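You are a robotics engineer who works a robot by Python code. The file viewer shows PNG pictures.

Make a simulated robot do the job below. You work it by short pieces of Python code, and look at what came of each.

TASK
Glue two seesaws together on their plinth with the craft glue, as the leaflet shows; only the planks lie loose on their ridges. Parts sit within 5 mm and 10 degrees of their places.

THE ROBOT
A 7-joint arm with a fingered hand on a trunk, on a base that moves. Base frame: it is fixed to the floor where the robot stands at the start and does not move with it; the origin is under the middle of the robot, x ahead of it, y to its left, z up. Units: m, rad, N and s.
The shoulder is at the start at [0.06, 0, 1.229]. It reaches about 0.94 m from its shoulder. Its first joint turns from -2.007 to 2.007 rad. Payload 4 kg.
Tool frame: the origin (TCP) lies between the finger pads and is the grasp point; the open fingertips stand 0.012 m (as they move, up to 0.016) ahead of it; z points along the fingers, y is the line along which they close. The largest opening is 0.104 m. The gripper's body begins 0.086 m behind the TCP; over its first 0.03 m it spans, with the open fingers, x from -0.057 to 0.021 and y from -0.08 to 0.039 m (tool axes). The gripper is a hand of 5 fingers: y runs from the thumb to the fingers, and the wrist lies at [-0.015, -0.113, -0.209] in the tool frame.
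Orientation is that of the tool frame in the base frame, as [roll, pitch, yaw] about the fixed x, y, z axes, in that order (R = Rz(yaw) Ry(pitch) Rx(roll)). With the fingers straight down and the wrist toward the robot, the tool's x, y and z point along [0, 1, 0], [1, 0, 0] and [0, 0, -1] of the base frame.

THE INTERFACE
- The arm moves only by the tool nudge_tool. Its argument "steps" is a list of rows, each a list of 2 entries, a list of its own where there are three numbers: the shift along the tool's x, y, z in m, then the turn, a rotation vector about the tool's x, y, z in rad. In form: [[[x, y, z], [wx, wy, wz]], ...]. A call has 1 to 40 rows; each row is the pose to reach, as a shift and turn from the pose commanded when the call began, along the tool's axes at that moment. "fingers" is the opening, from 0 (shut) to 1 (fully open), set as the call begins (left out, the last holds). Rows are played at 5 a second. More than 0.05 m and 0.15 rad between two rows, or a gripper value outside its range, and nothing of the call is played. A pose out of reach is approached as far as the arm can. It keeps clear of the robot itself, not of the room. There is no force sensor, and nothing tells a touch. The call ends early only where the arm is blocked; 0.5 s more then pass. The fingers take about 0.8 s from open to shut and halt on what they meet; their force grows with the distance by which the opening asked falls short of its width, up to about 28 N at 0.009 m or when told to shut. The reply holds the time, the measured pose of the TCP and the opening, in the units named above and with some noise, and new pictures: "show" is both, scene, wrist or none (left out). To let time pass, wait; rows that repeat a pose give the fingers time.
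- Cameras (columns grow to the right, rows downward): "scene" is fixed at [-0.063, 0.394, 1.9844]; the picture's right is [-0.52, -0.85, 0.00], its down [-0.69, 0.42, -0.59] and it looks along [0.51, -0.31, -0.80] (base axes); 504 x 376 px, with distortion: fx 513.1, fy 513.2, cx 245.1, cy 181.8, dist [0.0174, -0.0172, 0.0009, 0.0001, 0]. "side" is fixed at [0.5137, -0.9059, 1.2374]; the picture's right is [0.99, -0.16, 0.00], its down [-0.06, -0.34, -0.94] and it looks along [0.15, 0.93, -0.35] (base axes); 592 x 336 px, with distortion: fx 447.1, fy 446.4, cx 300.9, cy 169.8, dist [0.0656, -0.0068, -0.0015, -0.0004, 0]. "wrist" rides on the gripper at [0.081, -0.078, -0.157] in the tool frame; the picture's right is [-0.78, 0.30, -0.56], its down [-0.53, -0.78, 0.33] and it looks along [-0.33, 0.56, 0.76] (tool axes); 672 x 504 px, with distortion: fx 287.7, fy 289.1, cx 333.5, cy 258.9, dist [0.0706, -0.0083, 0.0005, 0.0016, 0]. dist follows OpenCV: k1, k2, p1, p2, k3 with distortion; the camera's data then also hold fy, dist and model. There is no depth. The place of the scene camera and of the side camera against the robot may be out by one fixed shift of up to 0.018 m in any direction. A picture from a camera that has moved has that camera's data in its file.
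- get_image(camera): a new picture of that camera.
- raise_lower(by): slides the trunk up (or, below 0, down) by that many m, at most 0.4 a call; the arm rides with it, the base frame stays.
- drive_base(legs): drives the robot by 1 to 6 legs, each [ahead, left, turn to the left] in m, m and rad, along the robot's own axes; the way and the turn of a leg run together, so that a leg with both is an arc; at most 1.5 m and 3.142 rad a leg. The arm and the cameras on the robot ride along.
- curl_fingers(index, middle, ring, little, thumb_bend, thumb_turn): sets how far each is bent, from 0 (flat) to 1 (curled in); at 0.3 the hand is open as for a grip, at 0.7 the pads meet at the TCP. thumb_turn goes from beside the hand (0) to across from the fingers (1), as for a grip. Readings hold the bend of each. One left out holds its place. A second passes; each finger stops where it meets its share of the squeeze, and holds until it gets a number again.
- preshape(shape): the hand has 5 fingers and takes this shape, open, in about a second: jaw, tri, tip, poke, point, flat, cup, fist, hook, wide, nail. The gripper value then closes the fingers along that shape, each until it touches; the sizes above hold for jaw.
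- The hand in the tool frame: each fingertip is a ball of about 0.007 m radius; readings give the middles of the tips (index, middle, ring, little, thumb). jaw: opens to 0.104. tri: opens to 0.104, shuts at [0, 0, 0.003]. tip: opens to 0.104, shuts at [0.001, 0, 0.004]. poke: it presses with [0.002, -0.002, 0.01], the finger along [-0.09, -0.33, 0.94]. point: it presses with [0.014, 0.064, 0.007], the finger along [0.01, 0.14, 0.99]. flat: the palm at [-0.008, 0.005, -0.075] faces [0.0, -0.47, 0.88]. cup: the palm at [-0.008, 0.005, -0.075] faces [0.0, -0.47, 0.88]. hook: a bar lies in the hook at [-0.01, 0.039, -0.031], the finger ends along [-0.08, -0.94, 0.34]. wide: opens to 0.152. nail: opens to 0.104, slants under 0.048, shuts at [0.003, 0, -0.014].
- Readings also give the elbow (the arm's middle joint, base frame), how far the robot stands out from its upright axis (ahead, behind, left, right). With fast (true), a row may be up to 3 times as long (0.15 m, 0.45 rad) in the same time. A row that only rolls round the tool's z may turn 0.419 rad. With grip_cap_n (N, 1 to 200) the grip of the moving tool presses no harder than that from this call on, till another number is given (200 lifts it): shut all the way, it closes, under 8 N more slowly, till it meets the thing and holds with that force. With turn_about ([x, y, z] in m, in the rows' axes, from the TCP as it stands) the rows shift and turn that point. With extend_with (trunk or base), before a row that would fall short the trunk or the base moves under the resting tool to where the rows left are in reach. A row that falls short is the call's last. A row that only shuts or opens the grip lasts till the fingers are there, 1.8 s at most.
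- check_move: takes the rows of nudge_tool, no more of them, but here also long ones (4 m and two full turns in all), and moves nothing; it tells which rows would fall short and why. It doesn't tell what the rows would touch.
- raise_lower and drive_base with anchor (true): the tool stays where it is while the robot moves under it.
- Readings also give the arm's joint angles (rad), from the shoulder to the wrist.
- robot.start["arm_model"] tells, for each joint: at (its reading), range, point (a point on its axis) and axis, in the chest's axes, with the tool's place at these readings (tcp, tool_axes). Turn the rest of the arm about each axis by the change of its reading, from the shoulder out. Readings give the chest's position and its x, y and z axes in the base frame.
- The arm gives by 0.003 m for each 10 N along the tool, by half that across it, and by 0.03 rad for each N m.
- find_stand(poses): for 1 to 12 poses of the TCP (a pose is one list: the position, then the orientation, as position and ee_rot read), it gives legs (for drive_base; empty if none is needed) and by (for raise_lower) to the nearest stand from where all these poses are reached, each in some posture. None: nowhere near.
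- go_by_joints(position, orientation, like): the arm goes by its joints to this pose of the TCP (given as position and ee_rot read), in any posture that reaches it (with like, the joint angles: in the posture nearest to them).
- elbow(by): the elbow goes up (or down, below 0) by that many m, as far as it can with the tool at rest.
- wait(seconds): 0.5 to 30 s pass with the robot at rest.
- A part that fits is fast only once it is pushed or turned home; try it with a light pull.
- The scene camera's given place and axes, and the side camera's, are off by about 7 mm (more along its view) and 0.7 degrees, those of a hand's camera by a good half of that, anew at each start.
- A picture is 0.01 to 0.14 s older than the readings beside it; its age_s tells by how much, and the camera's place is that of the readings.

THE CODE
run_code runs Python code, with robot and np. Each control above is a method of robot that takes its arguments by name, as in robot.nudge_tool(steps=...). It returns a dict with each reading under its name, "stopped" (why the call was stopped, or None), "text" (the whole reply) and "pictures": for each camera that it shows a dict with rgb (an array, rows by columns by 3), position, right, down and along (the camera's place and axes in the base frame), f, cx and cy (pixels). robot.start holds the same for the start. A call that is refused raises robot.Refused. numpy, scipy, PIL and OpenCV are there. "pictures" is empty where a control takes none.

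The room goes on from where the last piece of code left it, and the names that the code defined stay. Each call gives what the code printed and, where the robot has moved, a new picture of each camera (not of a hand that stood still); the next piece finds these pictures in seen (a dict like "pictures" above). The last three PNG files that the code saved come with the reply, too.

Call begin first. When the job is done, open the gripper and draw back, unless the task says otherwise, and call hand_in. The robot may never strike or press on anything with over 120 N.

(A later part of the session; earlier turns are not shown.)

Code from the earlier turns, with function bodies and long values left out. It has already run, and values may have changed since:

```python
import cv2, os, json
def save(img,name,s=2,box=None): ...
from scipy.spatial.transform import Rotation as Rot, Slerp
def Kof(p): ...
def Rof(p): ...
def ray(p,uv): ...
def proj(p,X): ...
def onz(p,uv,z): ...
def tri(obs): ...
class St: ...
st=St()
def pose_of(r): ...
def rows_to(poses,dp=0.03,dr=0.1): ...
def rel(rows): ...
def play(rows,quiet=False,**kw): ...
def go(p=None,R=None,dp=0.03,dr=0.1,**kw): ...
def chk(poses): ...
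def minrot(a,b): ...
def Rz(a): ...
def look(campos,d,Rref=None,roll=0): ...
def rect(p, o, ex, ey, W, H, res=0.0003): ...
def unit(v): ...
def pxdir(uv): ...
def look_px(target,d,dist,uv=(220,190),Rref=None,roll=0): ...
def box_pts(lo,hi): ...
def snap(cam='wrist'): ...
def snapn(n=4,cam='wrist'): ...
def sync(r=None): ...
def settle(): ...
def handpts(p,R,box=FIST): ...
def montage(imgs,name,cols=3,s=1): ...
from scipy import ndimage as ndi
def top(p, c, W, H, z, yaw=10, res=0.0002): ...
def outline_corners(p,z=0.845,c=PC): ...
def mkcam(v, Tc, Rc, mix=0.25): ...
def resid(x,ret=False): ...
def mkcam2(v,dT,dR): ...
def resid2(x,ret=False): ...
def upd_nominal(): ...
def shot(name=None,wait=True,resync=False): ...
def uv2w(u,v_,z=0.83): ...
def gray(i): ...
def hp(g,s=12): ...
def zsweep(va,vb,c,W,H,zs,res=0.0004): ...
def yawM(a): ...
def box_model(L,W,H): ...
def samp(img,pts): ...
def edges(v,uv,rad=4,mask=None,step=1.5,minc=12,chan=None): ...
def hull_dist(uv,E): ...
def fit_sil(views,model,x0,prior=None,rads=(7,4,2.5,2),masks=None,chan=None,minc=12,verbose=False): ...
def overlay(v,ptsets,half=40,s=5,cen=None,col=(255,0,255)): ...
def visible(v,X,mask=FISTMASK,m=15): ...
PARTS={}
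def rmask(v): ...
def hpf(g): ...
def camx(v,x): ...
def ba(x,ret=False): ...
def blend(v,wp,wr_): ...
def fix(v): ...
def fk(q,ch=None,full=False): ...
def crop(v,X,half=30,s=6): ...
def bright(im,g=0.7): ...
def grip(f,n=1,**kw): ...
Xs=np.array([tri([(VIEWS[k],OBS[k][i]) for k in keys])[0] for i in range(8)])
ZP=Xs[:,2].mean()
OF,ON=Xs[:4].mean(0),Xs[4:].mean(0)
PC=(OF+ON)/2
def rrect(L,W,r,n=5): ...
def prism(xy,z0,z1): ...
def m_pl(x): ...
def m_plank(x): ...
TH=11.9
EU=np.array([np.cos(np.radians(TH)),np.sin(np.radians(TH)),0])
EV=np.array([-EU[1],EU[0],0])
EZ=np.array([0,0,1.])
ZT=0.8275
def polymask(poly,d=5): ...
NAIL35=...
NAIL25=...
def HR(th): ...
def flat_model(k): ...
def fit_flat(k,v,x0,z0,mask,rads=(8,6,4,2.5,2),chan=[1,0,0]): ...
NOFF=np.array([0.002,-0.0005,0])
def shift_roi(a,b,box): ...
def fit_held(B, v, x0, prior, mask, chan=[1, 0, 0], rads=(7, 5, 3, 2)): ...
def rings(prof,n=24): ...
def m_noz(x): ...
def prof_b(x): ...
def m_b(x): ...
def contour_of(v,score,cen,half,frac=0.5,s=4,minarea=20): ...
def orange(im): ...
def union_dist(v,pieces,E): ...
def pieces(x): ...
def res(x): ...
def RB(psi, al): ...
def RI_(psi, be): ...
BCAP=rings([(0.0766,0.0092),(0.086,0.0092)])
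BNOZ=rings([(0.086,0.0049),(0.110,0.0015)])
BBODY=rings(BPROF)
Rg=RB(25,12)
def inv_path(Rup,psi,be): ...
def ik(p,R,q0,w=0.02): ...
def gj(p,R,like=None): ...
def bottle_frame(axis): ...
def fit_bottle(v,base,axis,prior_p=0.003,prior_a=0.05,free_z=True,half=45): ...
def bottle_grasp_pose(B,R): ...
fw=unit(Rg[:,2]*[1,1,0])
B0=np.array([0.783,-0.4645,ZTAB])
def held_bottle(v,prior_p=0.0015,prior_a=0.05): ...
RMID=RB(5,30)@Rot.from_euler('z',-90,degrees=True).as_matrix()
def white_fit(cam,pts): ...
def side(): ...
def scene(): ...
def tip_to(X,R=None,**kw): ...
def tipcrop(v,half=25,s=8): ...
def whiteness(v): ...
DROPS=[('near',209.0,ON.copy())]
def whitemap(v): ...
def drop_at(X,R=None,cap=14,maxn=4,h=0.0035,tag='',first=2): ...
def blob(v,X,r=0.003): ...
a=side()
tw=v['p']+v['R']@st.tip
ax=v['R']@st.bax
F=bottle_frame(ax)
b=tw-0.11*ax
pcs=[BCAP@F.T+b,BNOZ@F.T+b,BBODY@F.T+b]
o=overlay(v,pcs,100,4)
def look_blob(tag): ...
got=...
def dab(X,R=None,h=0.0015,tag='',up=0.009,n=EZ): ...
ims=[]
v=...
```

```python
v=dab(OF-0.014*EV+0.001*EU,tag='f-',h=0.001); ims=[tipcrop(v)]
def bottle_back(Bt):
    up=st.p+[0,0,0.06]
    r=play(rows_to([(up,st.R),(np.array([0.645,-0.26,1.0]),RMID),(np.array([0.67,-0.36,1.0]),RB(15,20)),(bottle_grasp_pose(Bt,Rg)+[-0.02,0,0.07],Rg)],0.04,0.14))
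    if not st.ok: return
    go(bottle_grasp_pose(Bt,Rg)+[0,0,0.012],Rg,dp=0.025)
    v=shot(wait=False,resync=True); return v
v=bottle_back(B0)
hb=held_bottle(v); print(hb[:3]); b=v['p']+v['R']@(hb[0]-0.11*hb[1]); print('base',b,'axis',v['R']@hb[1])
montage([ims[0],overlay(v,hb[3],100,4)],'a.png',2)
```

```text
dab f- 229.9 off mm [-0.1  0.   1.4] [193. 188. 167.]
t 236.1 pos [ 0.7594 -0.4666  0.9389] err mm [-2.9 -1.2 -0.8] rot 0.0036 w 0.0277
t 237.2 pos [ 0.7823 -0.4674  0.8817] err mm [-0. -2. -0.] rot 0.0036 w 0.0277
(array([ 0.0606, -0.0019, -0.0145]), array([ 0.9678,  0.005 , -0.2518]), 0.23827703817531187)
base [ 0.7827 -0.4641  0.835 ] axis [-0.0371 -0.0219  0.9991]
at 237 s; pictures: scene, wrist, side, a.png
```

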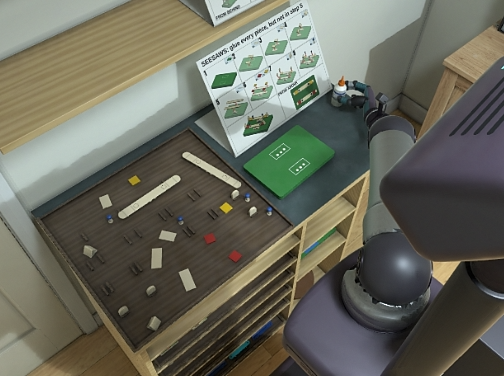

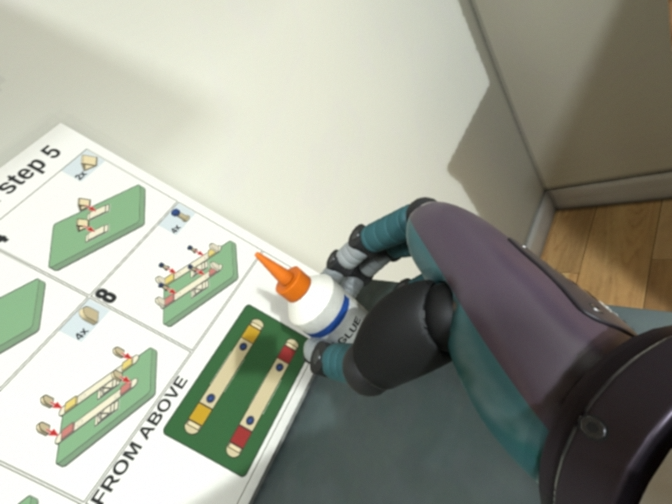

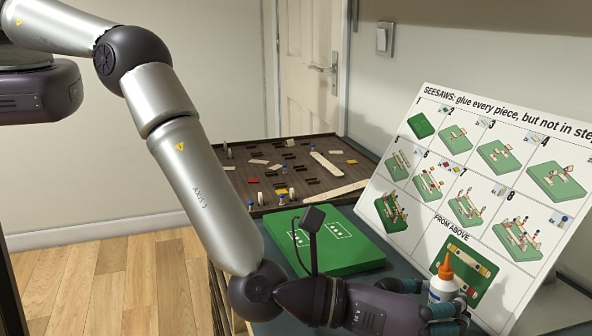

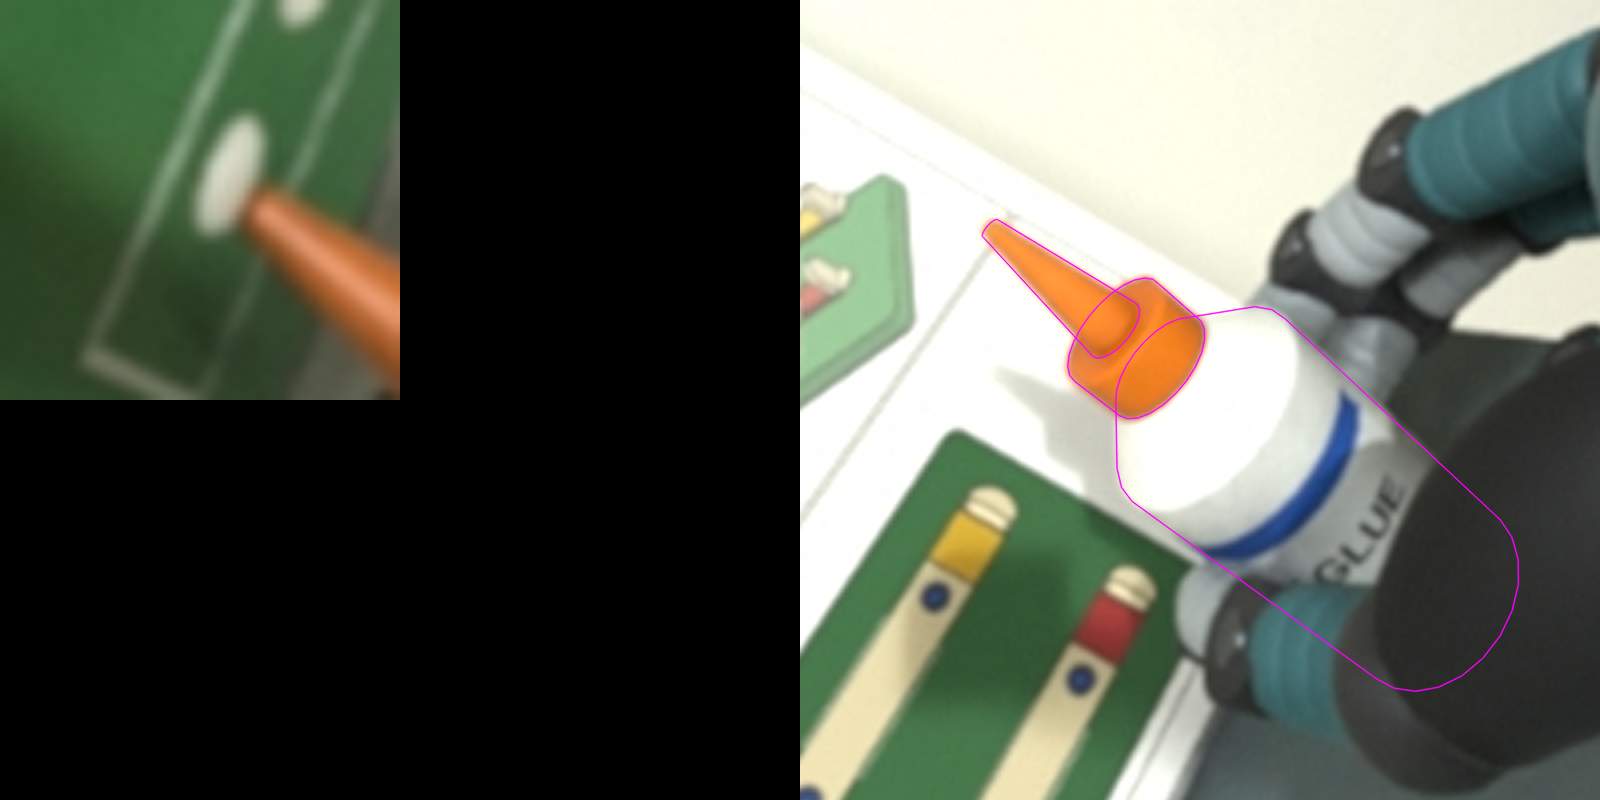

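```python
def bottle_release(dz):
    go(st.p+[0,0,-dz],dp=0.005,quiet=True)
    r=grip(0.07/0.104,grip_cap_n=5)
    r=go(st.p-0.05*fw+[0,0,0.004],dp=0.017,quiet=True); v=shot(wait=False)
    b,ax,e,pcs=fit_bottle(v,B0,EZ,prior_p=[.003,.003,.0003],prior_a=0.01); print('bottle at',b,ax,e,'t',v['clock'])
    go(st.p-0.07*fw+[0,0,0.10],dp=0.04,quiet=True)
    return overlay(v,pcs,100,3)
im=bottle_release(0.0138)
r=robot.preshape(shape='nail'); st.last=r
k='lB'; x=PARTS[k]; th=np.degrees(x[3])+90
hov=np.array([x[0],x[1],0.865])-HR(th)@NOFF
path=[(np.array([0.60,-0.25,1.0]),RB(10,60)@Rot.from_euler('z',-70,degrees=True).as_matrix()),(np.array([0.55,0.05,0.96]),HR(50)),(hov+[0,0,0.05],HR(th)),(hov,HR(th))]
c=chk(path+[(hov-[0,0,0.046],HR(th)),(hov+[0,0,0.05],HR(th)),(ON+[0,0,0.06],HR(TH)),(ON-[0,0,0.008],HR(TH))]); print(c)
montage([im],'a.png',1)
if c.startswith('every'):
    r=play(rows_to(path[:3],0.045,0.14)+[(hov+[0,0,0.025],HR(th)),(hov,HR(th))],fingers=0.035/0.104); print(r['joint angles'])
```

```text
bottle at [ 0.7791 -0.4637  0.8222] [-0.001 -0.     1.   ] 0.29840323032208715 t 241.7
every row is in reach
fingertips at the last pose, as now bent (base frame): [[0.691, -0.199, 0.831], [0.632, -0.221, 0.876], [0.632, -0.237, 0.889], [0.634, -0.248, 0.896], [0.576, -0.223, 0.833]]
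t 250.3 pos [0.5063 0.2206 0.8662] err mm [3.2 3.  1.2] rot 0.0074 w 0.0354
[-0.541, 1.082, -0.44, 1.916, -1.239, -0.909, 0.476]
at 250 s; pictures: scene, wrist, side, a.png
```

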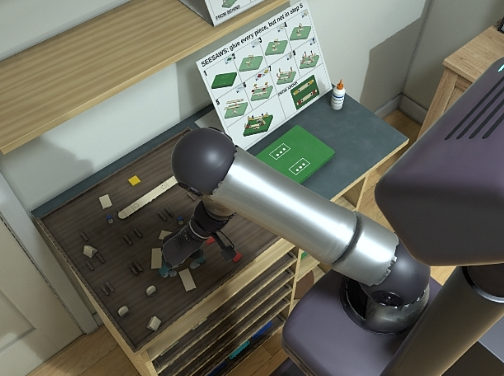

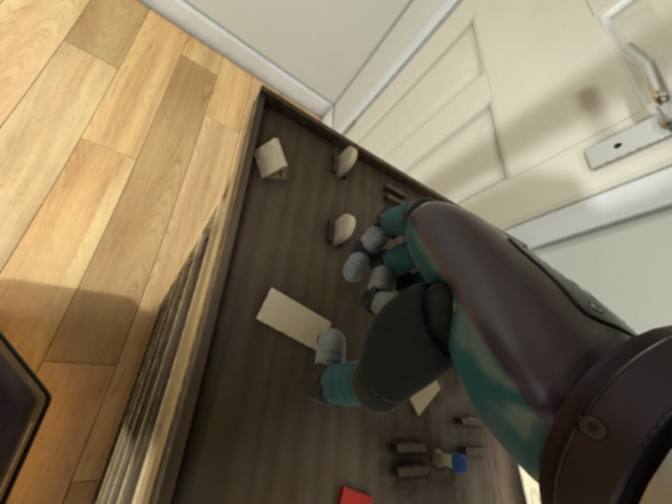

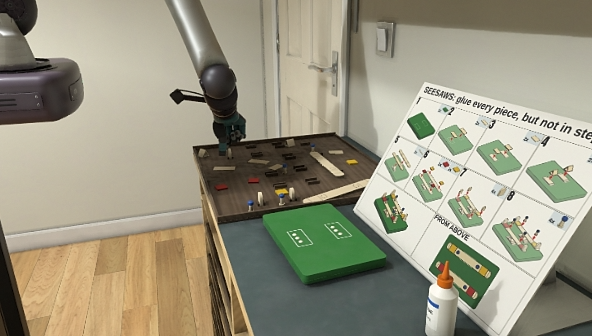

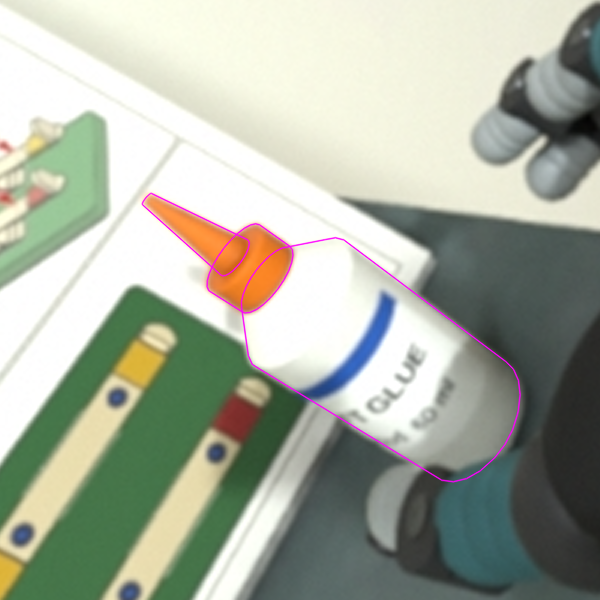

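```python
NOFF=np.array([0.0027,-0.002,0])
def wrap(a,per=180): return (a+per/2)%per-per/2
FLIP=np.diag([1,-1,-1.])
def heading(R): return np.degrees(np.arctan2(R[1,1],R[0,1]))
def pick_flat(k,th,zs=ZT,chan=[1,0,0]):
    x=PARTS[k]; v=shot(wait=False,resync=True)
    xf,rms,M=fit_flat(k,v,x[[0,1,3]],zs,NAIL35,chan=chan); im0=overlay(v,[M],60,4)
    print('seen',xf[:2],np.round((xf[:2]-x[:2])*1000,1),round(np.degrees(xf[2]),1),rms)
    assert np.linalg.norm(xf[:2]-x[:2])<0.005 and rms[0][0]>30
    th=th+wrap(np.degrees(xf[2])+90-th,90 if k[0] in 'ry' else 180); R=HR(th); base=np.r_[xf[:2],0]-R@NOFF
    go(base+[0,0,zs-0.002],R,dp=0.012,quiet=True); v=shot(wait=False)
    err=v['p']-st.p; 
    go(base+[0,0,zs-0.0089]-0.6*err,R,dp=0.004,quiet=True)
    r=grip(0,grip_cap_n=5)
    r=go(st.p+[0,0,0.032],dp=0.008,quiet=True); v=shot(wait=False,resync=True)
    xh,rms,M=fit_held(flat_model(k)[2],v,[0.0027,-0.003,-0.007,0,0,0],[.005,.005,.002,.15,.15,.2],NAIL25,chan=chan)
    print('held t',v['clock'],'w',r['gripper_width'],np.round(xh[:3]*1000,1),np.round(np.degrees(xh[3:]),1),rms)
    st.xh=xh
    return [bright(im0),bright(overlay(v,[M],60,4))]
def part_R(yaw,tilt=0):
    # part x along EV (heading yaw+90), z up; tilt raises the +x end
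    return Rz(yaw+90)@Rot.from_euler('y',-tilt,degrees=True).as_matrix()
def tool_for(c,Rp,xh,keep_tilt=0.0):
    rv=np.array([xh[3]*keep_tilt,xh[4]*keep_tilt,xh[5]])
    R=Rp@(Rot.from_rotvec(rv).as_matrix()@FLIP).T
    return np.array(c)-R@xh[:3],R
def refit_held(k,v,chan=[1,0,0],B=None,mask=None):
    xh,rms,M=fit_held(flat_model(k)[2] if B is None else B,v,st.xh,[.003,.003,.001,.1,.1,.15],NAIL25 if mask is None else mask,chan=chan,rads=(4,3,2))
    return xh,rms,M
def carry(p,R,zc=0.93,via=[]):
    a=st.p.copy(); a[2]=max(a[2],zc-0.02); b=np.array(p); b[2]=max(p[2],zc-0.02)
    rows=rows_to([(a,st.R)]+via+[(b,R)],0.04,0.13); r=play(rows,quiet=True)
    if st.ok: r=go(p,R,dp=0.02,quiet=True)
    return r
ims=pick_flat('lB',th)
assert abs(st.last['gripper_width']-0.019)<0.004
tgt=ON.copy(); pt,Rt=tool_for(tgt,part_R(TH),st.xh)
r=carry(pt+[0,0,0.012],Rt); v=shot(resync=True); print(r['joint angles'])
xh,rms,M=refit_held('lB',v,chan=[1,0,0]); print(np.round(xh[:3]*1000,1),np.round(np.degrees(xh[3:]),1),rms)
ims.append(overlay(v,[M,Xs[4:],Xs[:4]],60,4,cen=proj(v,ON)[0]))
montage(ims,'a.png',3,1.2)
```

```text
seen [0.5004 0.2174] [-0.7 -0. ] -8.1 [(107, 0.15)]
held t 254.7 w 0.0182 [ 2.7 -0.6 -7. ] [ 2.4 -0.   1. ] [(83, 0.06)]
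[0.225, 1.283, -0.674, 1.653, -1.079, -0.929, 0.911]
[ 2.1 -1.1 -7. ] [ 0.1 -1.  -1.1] [(82, 0.1)]
at 261 s; pictures: scene, wrist, side, a.png
```

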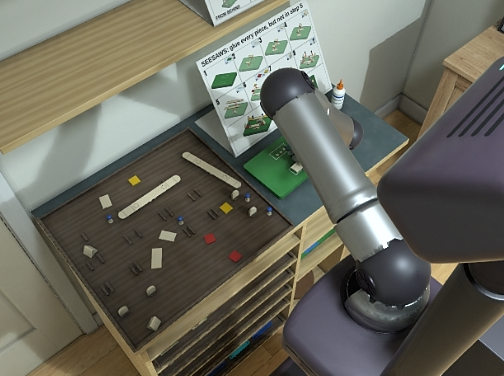

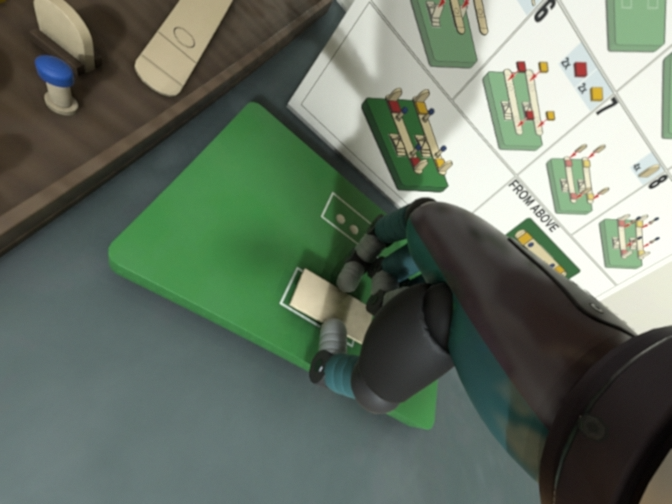

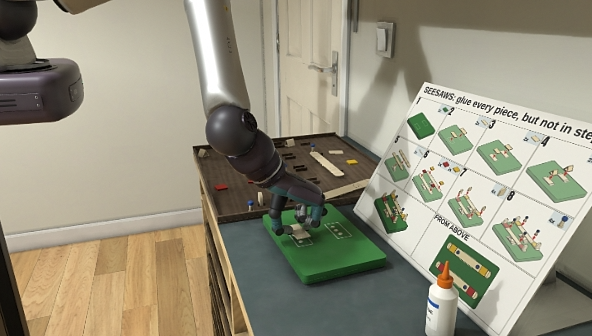

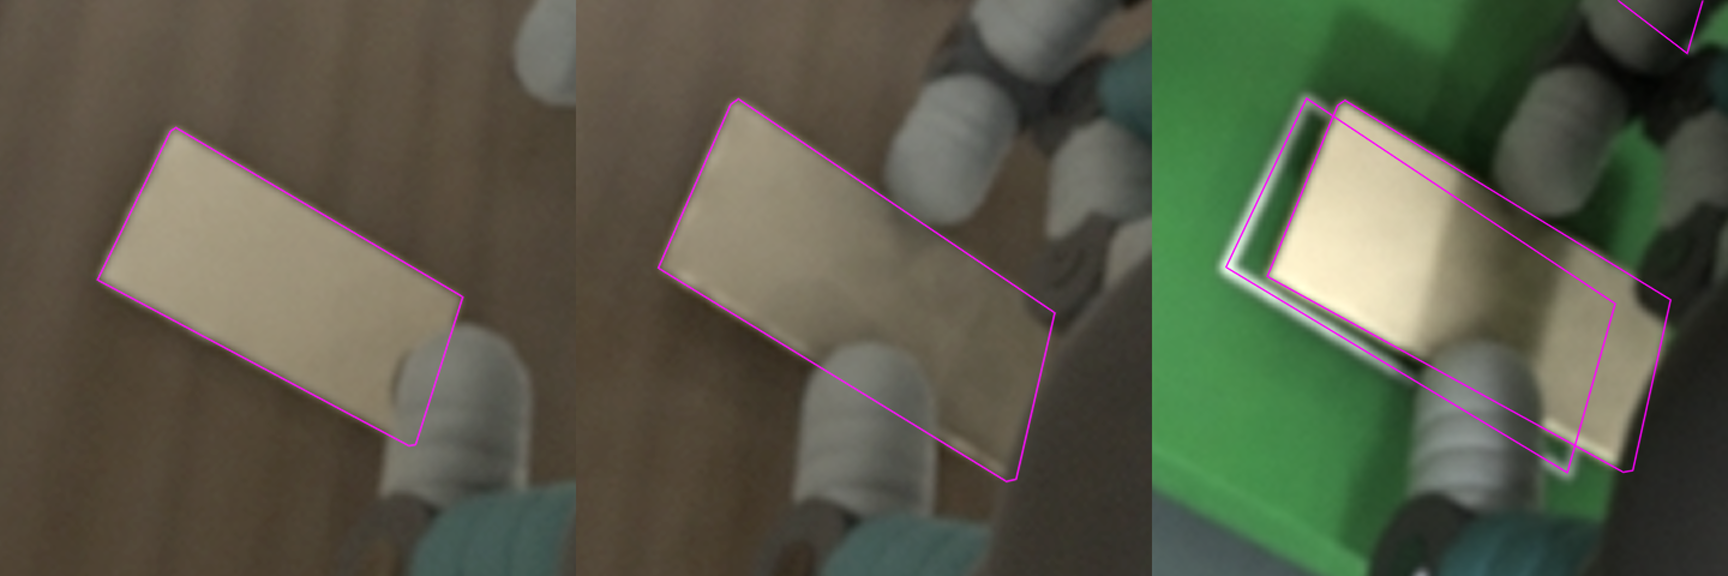

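```python
def part_now(v,xh):
    c=v['p']+v['R']@xh[:3]; Rp=v['R']@Rot.from_rotvec(xh[3:]).as_matrix()@FLIP
    return c,Rp
def describe(c,Rp,tgt,Rt):
    d=Rt.T@(c-tgt)*1000; a=np.degrees(Rot.from_matrix(Rt.T@Rp).as_rotvec())
    return 'off(along,across,up) mm %s rot(roll,pitch,yaw) %s'%(np.round(d,1),np.round(a,1))
def set_down(k,tgt,Rp,hold=1.5,press=0.0012,chan=[1,0,0],B=None,mask=None,wopen=0.035,hov=0.0035):
    n=Rp[:,2]
    pt,Rt=tool_for(tgt,Rp,st.xh); go(pt+hov*n,Rt,dp=0.005,quiet=True); v=shot(wait=False)
    xh,rms,M=refit_held(k,v,chan,B,mask); c,Rq=part_now(v,xh); print('hover',describe(c,Rq,tgt,Rp),rms)
    err=v['p']-st.p
    if rms[0][0]>25 and rms[0][1]<0.5 and np.linalg.norm(xh[:3]-st.xh[:3])<0.002: st.xh=xh
    pt,Rt=tool_for(tgt,Rp,st.xh)
    go(pt-press*n-0.7*err,Rt,dp=0.0025,quiet=True)
    robot.wait(seconds=hold); v=shot(wait=True)
    xh,rms,M=refit_held(k,v,chan,B,mask); c,Rq=part_now(v,xh); print('down t',v['clock'],describe(c,Rq,tgt,Rp),rms,'zerr',round((v['p']-st.p)@n*1000,1))
    im=overlay(v,[M],60,4)
    r=grip(wopen/0.104)
    return im
st.xh=xh
im=set_down('lB',ON,part_R(TH))
go(st.p+[0,0,0.012],dp=0.006,quiet=True); v=shot(wait=False)
xf,rms,M=fit_flat('lB',v,[ON[0],ON[1],np.radians(TH+90)],ZP,NAIL35,rads=(2,1.5,1.5)); print('lies at',(xf[:2]-ON[:2])*1000,np.degrees(xf[2])-TH-90,rms,v['clock'])
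montage([im,overlay(v,[M],60,4)],'a.png',2,1.5)
```

```text
hover off(along,across,up) mm [-0.9 -0.3  4.4] rot(roll,pitch,yaw) [-0.1  1.8 -0.2] [(81, 0.07)]
down t 265.1 off(along,across,up) mm [6.1 4.  6.5] rot(roll,pitch,yaw) [-9.2 -9.4  3.6] [(85, 0.11)] zerr 2.0
lies at [ 1.273  -0.8557] -0.9376504417631111 [(91, 0.08)] 267.6
at 268 s; pictures: scene, wrist, side, a.png
```

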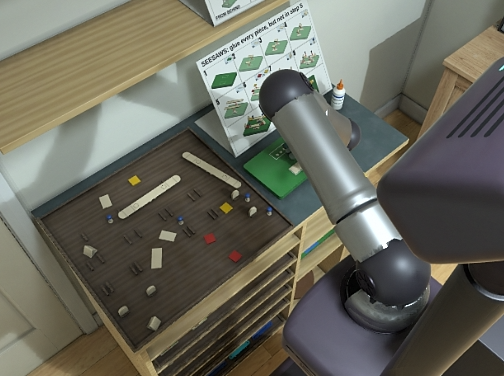

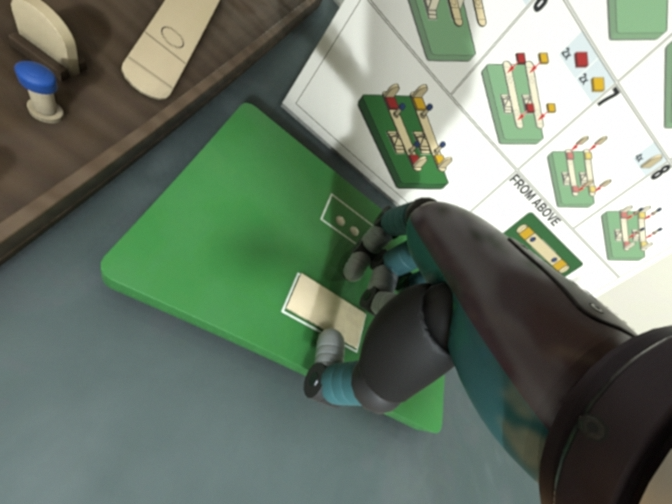

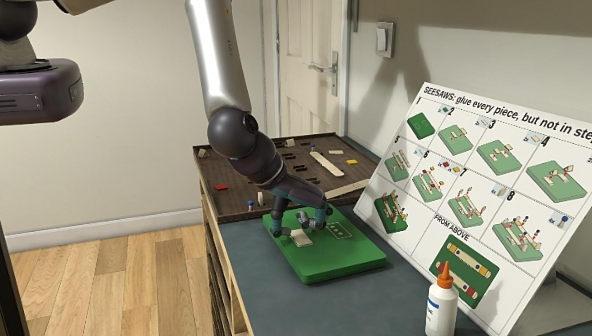

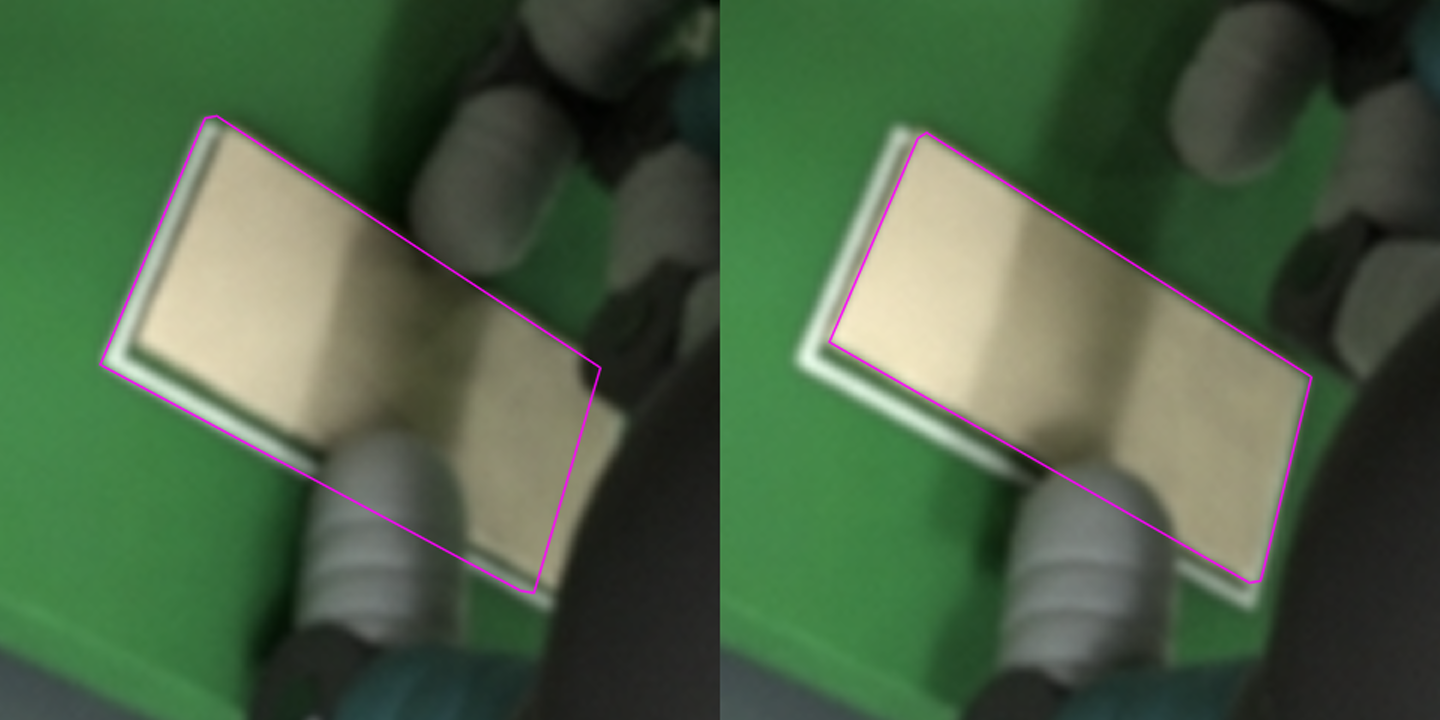

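```python
def press_flat(ctop,R,n=EZ,depth=0.0012,hold=1.0):
    pt=np.array(ctop)-R@np.array([0.0035,0,-0.0072])
    go(pt+0.008*n,R,fingers=0.008/0.104,quiet=True); grip(0.008/0.104); v=shot(wait=False); err=v['p']-st.p
    go(pt-depth*n-0.7*err,R,dp=0.003,quiet=True); robot.wait(seconds=hold); v=shot(wait=True)
    print('press t',v['clock'],'sink err',round((v['p']-st.p)@n*1000,1),'meas vs surface',round((v['p']-pt)@n*1000,1))
    go(pt+0.02*n,R,dp=0.01,quiet=True)
    return v
v=press_flat(np.r_[xf[:2],ZP+0.002],st.R); im1=crop(v,ON,60,4)
k='lA'; x=PARTS[k]; th=np.degrees(x[3])+90
hov=np.array([x[0],x[1],0.865])-HR(th)@NOFF
def travel(p,R,zc=0.93,w=None):
    a=st.p.copy(); a[2]=max(a[2],zc); b=np.array(p); b[2]=max(p[2],zc)
    kw={} if w is None else {'fingers':w/0.104}
    rows=rows_to([(a,st.R),(b,R)],0.045,0.14)
    sp,sR=st.p,st.R; st.p,st.R=b,R; rows+=rows_to([(p,R)],0.025); st.p,st.R=sp,sR
    return play(rows,quiet=True,**kw)
r=travel(hov,HR(th),w=0.035); print(r['joint angles'])
ims=pick_flat(k,th)
assert abs(st.last['gripper_width']-0.019)<0.004
pt,Rt=tool_for(OF,part_R(TH),st.xh)
r=carry(pt+[0,0,0.012],Rt); v=shot(resync=True); print(r['joint angles'],v['clock'])
BEIGE=[1,0,-1]
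xh,rms,M=refit_held(k,v,chan=BEIGE); print(np.round(xh[:3]*1000,1),np.round(np.degrees(xh[3:]),1),rms)
ims.append(overlay(v,[M,Xs[4:],Xs[:4]],60,4,cen=proj(v,OF)[0]))
montage([im1]+ims,'a.png',4)
```

```text
press t 272.1 sink err 0.8 meas vs surface -0.4
[-0.538, 1.127, -0.435, 1.686, -1.173, -0.716, 0.852]
seen [0.5942 0.2539] [0.1 0. ] -27.9 [(111, 0.2)]
held t 282.4 w 0.0178 [ 3.1 -2.8 -6.9] [-0.1 -0.6  2.1] [(80, 0.12)]
[0.215, 1.339, -0.649, 1.391, -1.204, -0.829, 1.148] 288.4
[ 2.1 -2.8 -6.9] [-0.8 -0.9 -2.4] [(74, 0.1)]
at 288 s; pictures: scene, wrist, side, a.png
```

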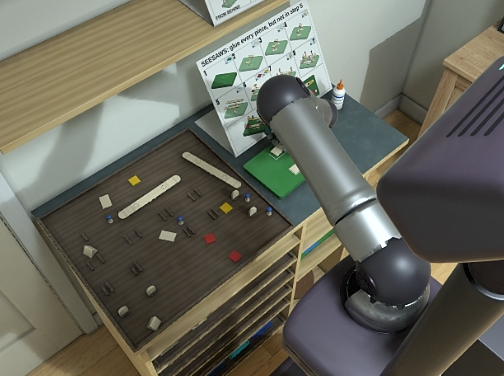

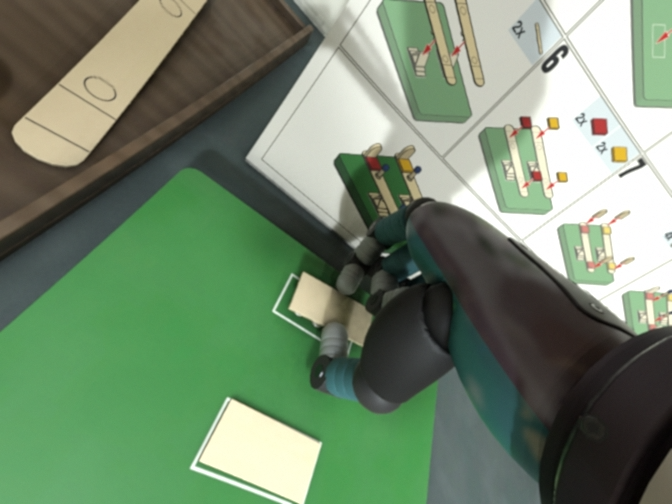

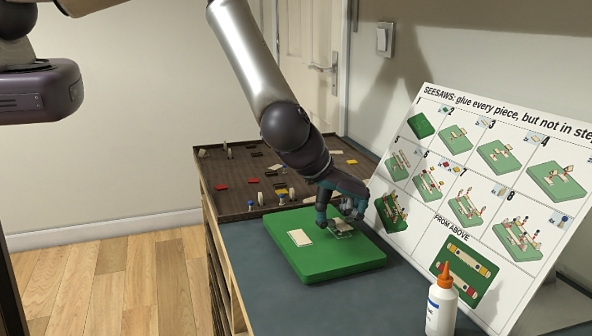

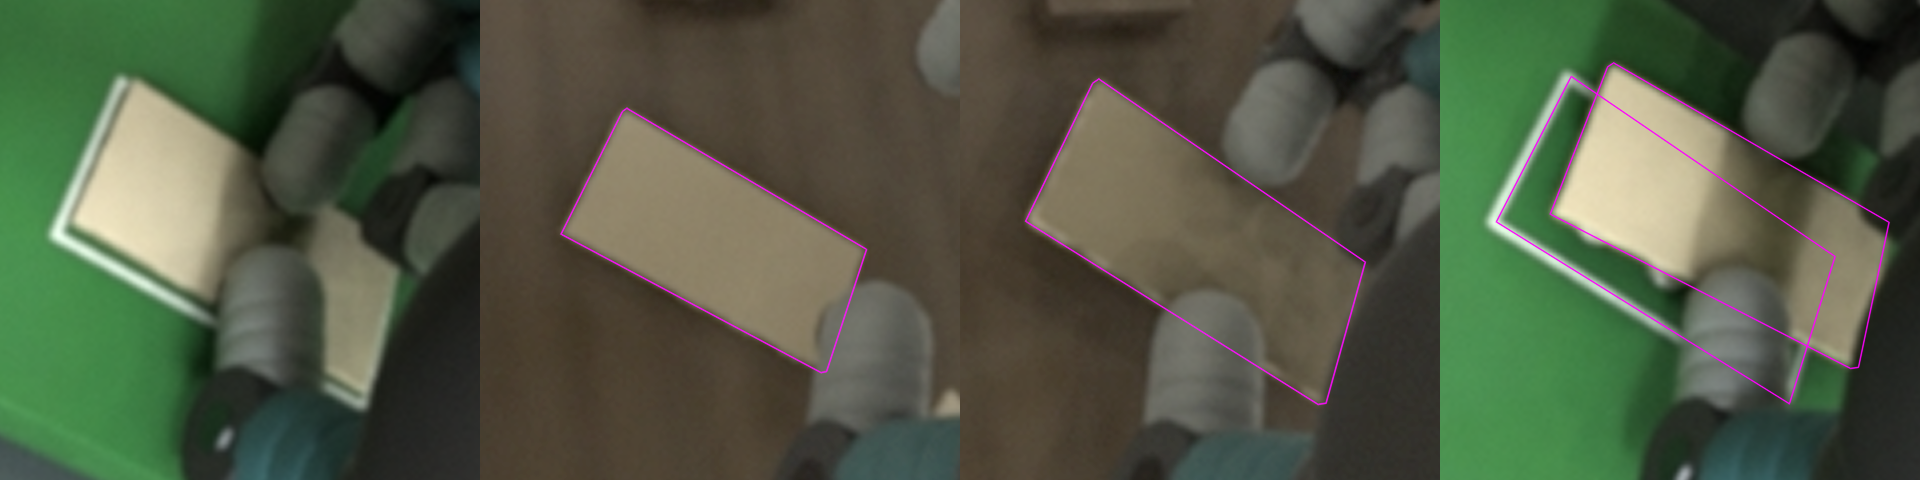

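```python
def outline_shift(v,which,mask=NAIL35,rng=0.003):
    im=v['rgb'].astype('f4'); w=im[...,2]-1.2*np.abs(im[...,0]-im[...,2]); w=w-cv2.medianBlur(np.clip(w,0,255).astype('u1'),11); w=np.clip(w,0,None)*(mask==0)
    L=np.vstack([Xs[o+i]+(Xs[o+(i+1)%4]-Xs[o+i])*np.linspace(0,1,30 if i%2==0 else 24)[:,None] for o in which for i in range(4)]); L[:,2]=ZP
    best=(-1,None)
    for a in np.arange(-rng,rng+1e-6,0.0002):
        for b in np.arange(-rng,rng+1e-6,0.0002):
            uv=proj(v,L+a*EU+b*EV); s=ndi.map_coordinates(w,[uv[:,1],uv[:,0]],order=1).mean()
            if s>best[0]: best=(s,a*EU+b*EV)
    return best[1],best[0]
sh,sc_=outline_shift(v,[0]); print('outline appears shifted',sh*1000,sc_)
st.xh=xh
im=set_down('lA',OF+sh*0.8,part_R(TH),chan=BEIGE)
go(st.p+[0,0,0.012],dp=0.006,quiet=True); v=shot(wait=False)
sh2,_=outline_shift(v,[0])
xf,rms,M=fit_flat('lA',v,[OF[0]+sh2[0],OF[1]+sh2[1],np.radians(TH+90)],ZP,NAIL35,rads=(3,2,1.5),chan=BEIGE); print('lies at',(xf[:2]-OF[:2]-sh2[:2])*1000,np.degrees(xf[2])-TH-90,rms,v['clock'],sh2*1000)
im2=overlay(v,[M],60,4)
v=press_flat(np.r_[xf[:2],ZP+0.002],st.R)
pp,RR=look_px(PC,(0.25,-0.05,-1),0.23,uv=(190,290),Rref=HR(TH)); print(pp)
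go(st.p+[0,0,0.04],quiet=True); go(pp,RR); v=shot('s2',resync=True)
tp_=top(v,PC,0.12,0.14,ZP+0.002,TH,0.00025)[0]
montage([im,im2,tp_],'a.png',3,1.2)
```

```text
outline appears shifted [-0.5151  0.5046  0.    ] 44.267082
hover off(along,across,up) mm [-1.8 -0.3  4.8] rot(roll,pitch,yaw) [-0.1  1.7 -0.3] [(77, 0.13)]
down t 292.3 off(along,across,up) mm [ 0.9 -0.2  0.4] rot(roll,pitch,yaw) [-0.2  0.3 -2.7] [(78, 0.12)] zerr 2.5
lies at [-0.8847  1.4276] -2.3970070806504395 [(95, 0.1)] 294.7 [0.1957 0.0412 0.    ]
press t 299.1 sink err 0.9 meas vs surface -0.9
[ 0.6985 -0.2732  0.9103]
t 302.4 pos [ 0.6976 -0.2721  0.9109] err mm [-0.9  1.1  0.6] rot 0.008 w 0.0088
at 303 s; pictures: scene, wrist, side, a.png
```

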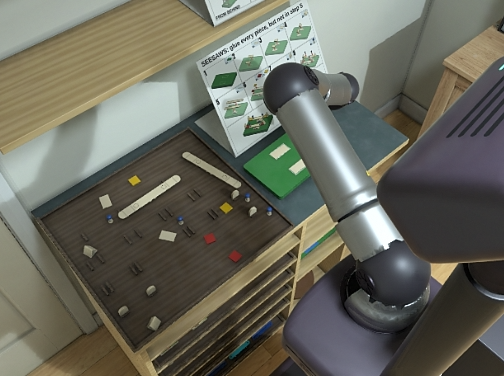

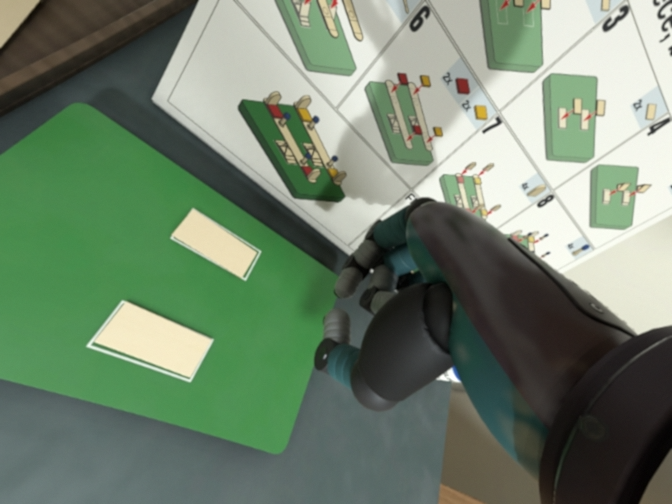

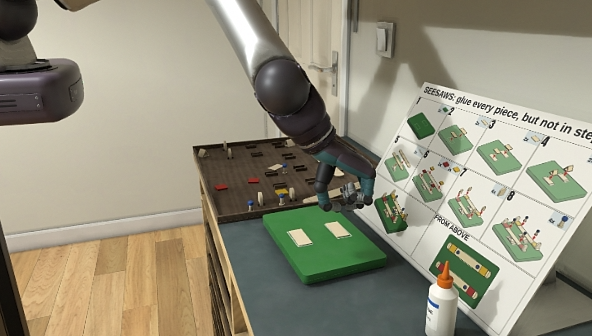

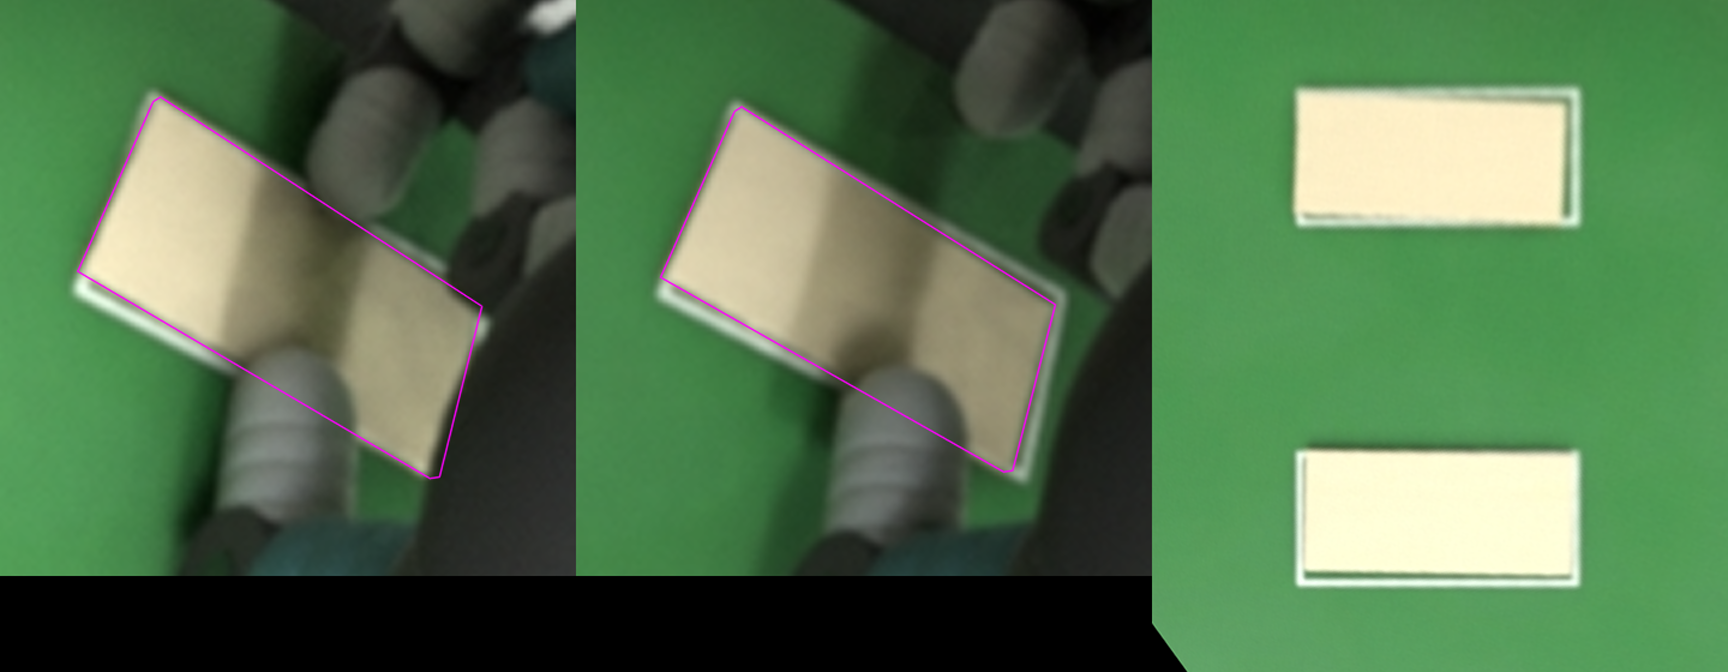

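```python
PLACED={}
def fit_on_plinth(k,v,c,z0,mask,which,chan=BEIGE,yaw=None):
    sh,_=outline_shift(v,which,mask)
    xf,rms,M=fit_flat(k,v,[c[0]+sh[0],c[1]+sh[1],np.radians(TH+90) if yaw is None else yaw],z0,mask,rads=(3,2,1.5),chan=chan)
    d=np.r_[xf[:2]-c[:2]-sh[:2],0]
    return xf,np.round([d@EV*1000,d@EU*1000,np.degrees(xf[2])-TH-90],1),rms,M,sh
for k,c in(('lB',ON),('lA',OF)):
    xf,o,rms,M,sh=fit_on_plinth(k,v,c,ZP,NAIL25,[0,4]); print(k,o,rms,sh*1000); PLACED[k]=np.r_[xf[:2]-sh[:2],xf[2]]
robot.wait(seconds=30); robot.wait(seconds=15)
R=HR(TH-2); base=np.r_[PLACED['lA'][:2],0]-R@np.array([0.0027,-0.001,0])
go(base+[0,0,ZP+0.02],R,fingers=0.035/0.104); v=shot(resync=True)
go(base+[0,0,ZP-0.003],R,dp=0.01); v0=shot(); err=v0['p']-st.p
go(base+[0,0,ZP-0.0078]-0.7*err,R,dp=0.003); v1=shot()
r=grip(0,n=3,grip_cap_n=1); r=grip(0,n=3); v2=shot(); print(r['gripper_width'])
r=go(st.p+[0,0,0.005],dp=0.002); v3=shot(); print(r['gripper_width'])
for a in (v1,v2,v3): print(fit_on_plinth('lA',a,OF,ZP,NAIL25,[0,4])[1:3])
montage([crop(a,OF,50,5) for a in (v1,v2,v3)],'a.png',3,1.2)
```

```text
lB [ 0.   1.1 -1. ] [(187, 0.37)] [0.1132 0.4326 0.    ]
lA [ 1.8 -0.7 -2.4] [(141, 0.12)] [0.1132 0.4326 0.    ]
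t 349.1 pos [ 0.7087 -0.1997  0.8625] err mm [ 1.  -0.9 -0. ] rot 0.004 w 0.0345
t 350.6 pos [ 0.7081 -0.1999  0.8417] err mm [ 0.4 -1.1  2.2] rot 0.004 w 0.0345
t 351.9 pos [ 0.7069 -0.1986  0.8354] err mm [-0.4 -0.4  1. ] rot 0.004 w 0.0345
0.0219
t 357.1 pos [ 0.7073 -0.1977  0.8397] err mm [-0.   0.5  0.3] rot 0.004 w 0.0146
0.0146
(array([ 1.5, -0.3, -2.5]), [(88, 0.13)])
(array([ 1.6, -0.4, -2.7]), [(79, 0.1)])
(array([ 1.4, -0.6, -2.1]), [(69, 0.12)])
at 358 s; pictures: scene, wrist, side, a.png
```

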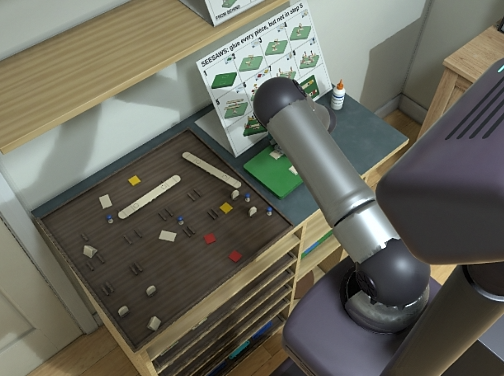

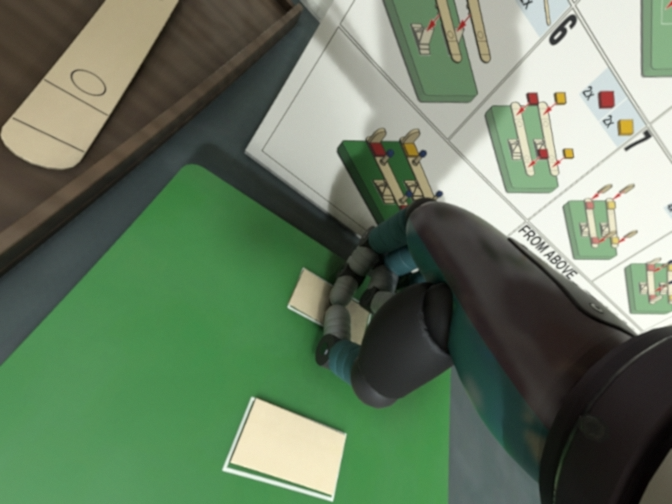

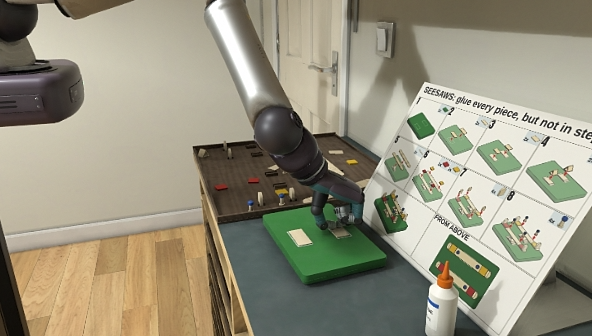

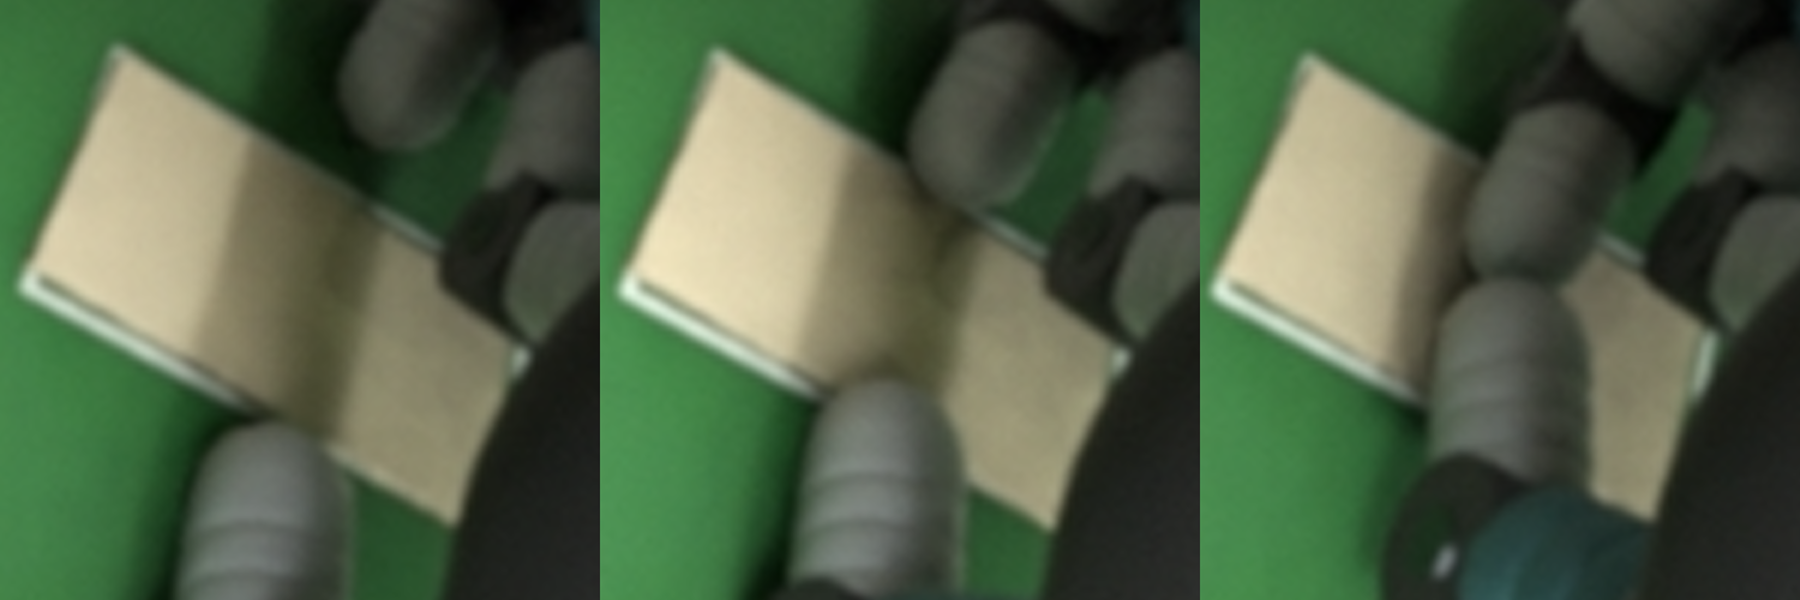

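```python
go(st.p+[0,0,0.03],fingers=0.035/0.104,grip_cap_n=5,dp=0.01)
travel(np.array([0.65,0.12,0.93]),HR(60))
r=robot.raise_lower(by=-0.15) if False else None
x=PARTS['sA']; th=np.degrees(x[3])+90
def HRt(th,t): return HR(th)@Rot.from_euler('y',t,degrees=True).as_matrix()
for t in (0,-8,-12,-16):
    R=HRt(th,t); p=np.array([x[0],x[1],ZT])-R@np.array([0.0027,-0.002,-0.0077])
    print(t,'wrist',p+R@np.array([-0.015,-0.113,-0.209]),chk([(p+[0,0,0.05],R),(p,R)]).split('\n')[0])
x=PARTS['sB']; R=HR(np.degrees(x[3])+90); p=np.array([x[0],x[1],0.82]); print('sB',chk([(p+[0,0,0.08],R),(p,R)]).split('\n')[0])
```

```text
t 358.9 pos [ 0.7075 -0.1985  0.8687] err mm [ 0.2 -0.3 -0.7] rot 0.0071 w 0.0352
0 wrist [0.8292 0.183  1.0288] would fall short: row 1, 2 (row 1: joint 4 at its end (1 is at the shoulder); short by 0.021 m and 0.035 rad; no clear posture reaches the last pose from here; it does with the base 0.1 m ahead and 0.0 to the left; it does with the tool turned by [-0.052, -0.524, 0.0] rad about the base axes; with extend_with the robot looks for a place from which the rows are in reach)
-8 wrist [0.8012 0.186  1.0293] would fall short: row 2 (row 2: joint 4 at its end (1 is at the shoulder); short by 0.025 m and 0.0 rad; the last pose is in reach with the trunk moved by -0.05 m; with extend_with the robot looks for a place from which the rows are in reach)
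-12 wrist [0.7872 0.1875 1.0281] every row is in reach
-16 wrist [0.7734 0.189  1.0259] every row is in reach
sB every row is in reach
at 362 s; pictures: scene, wrist, side
```

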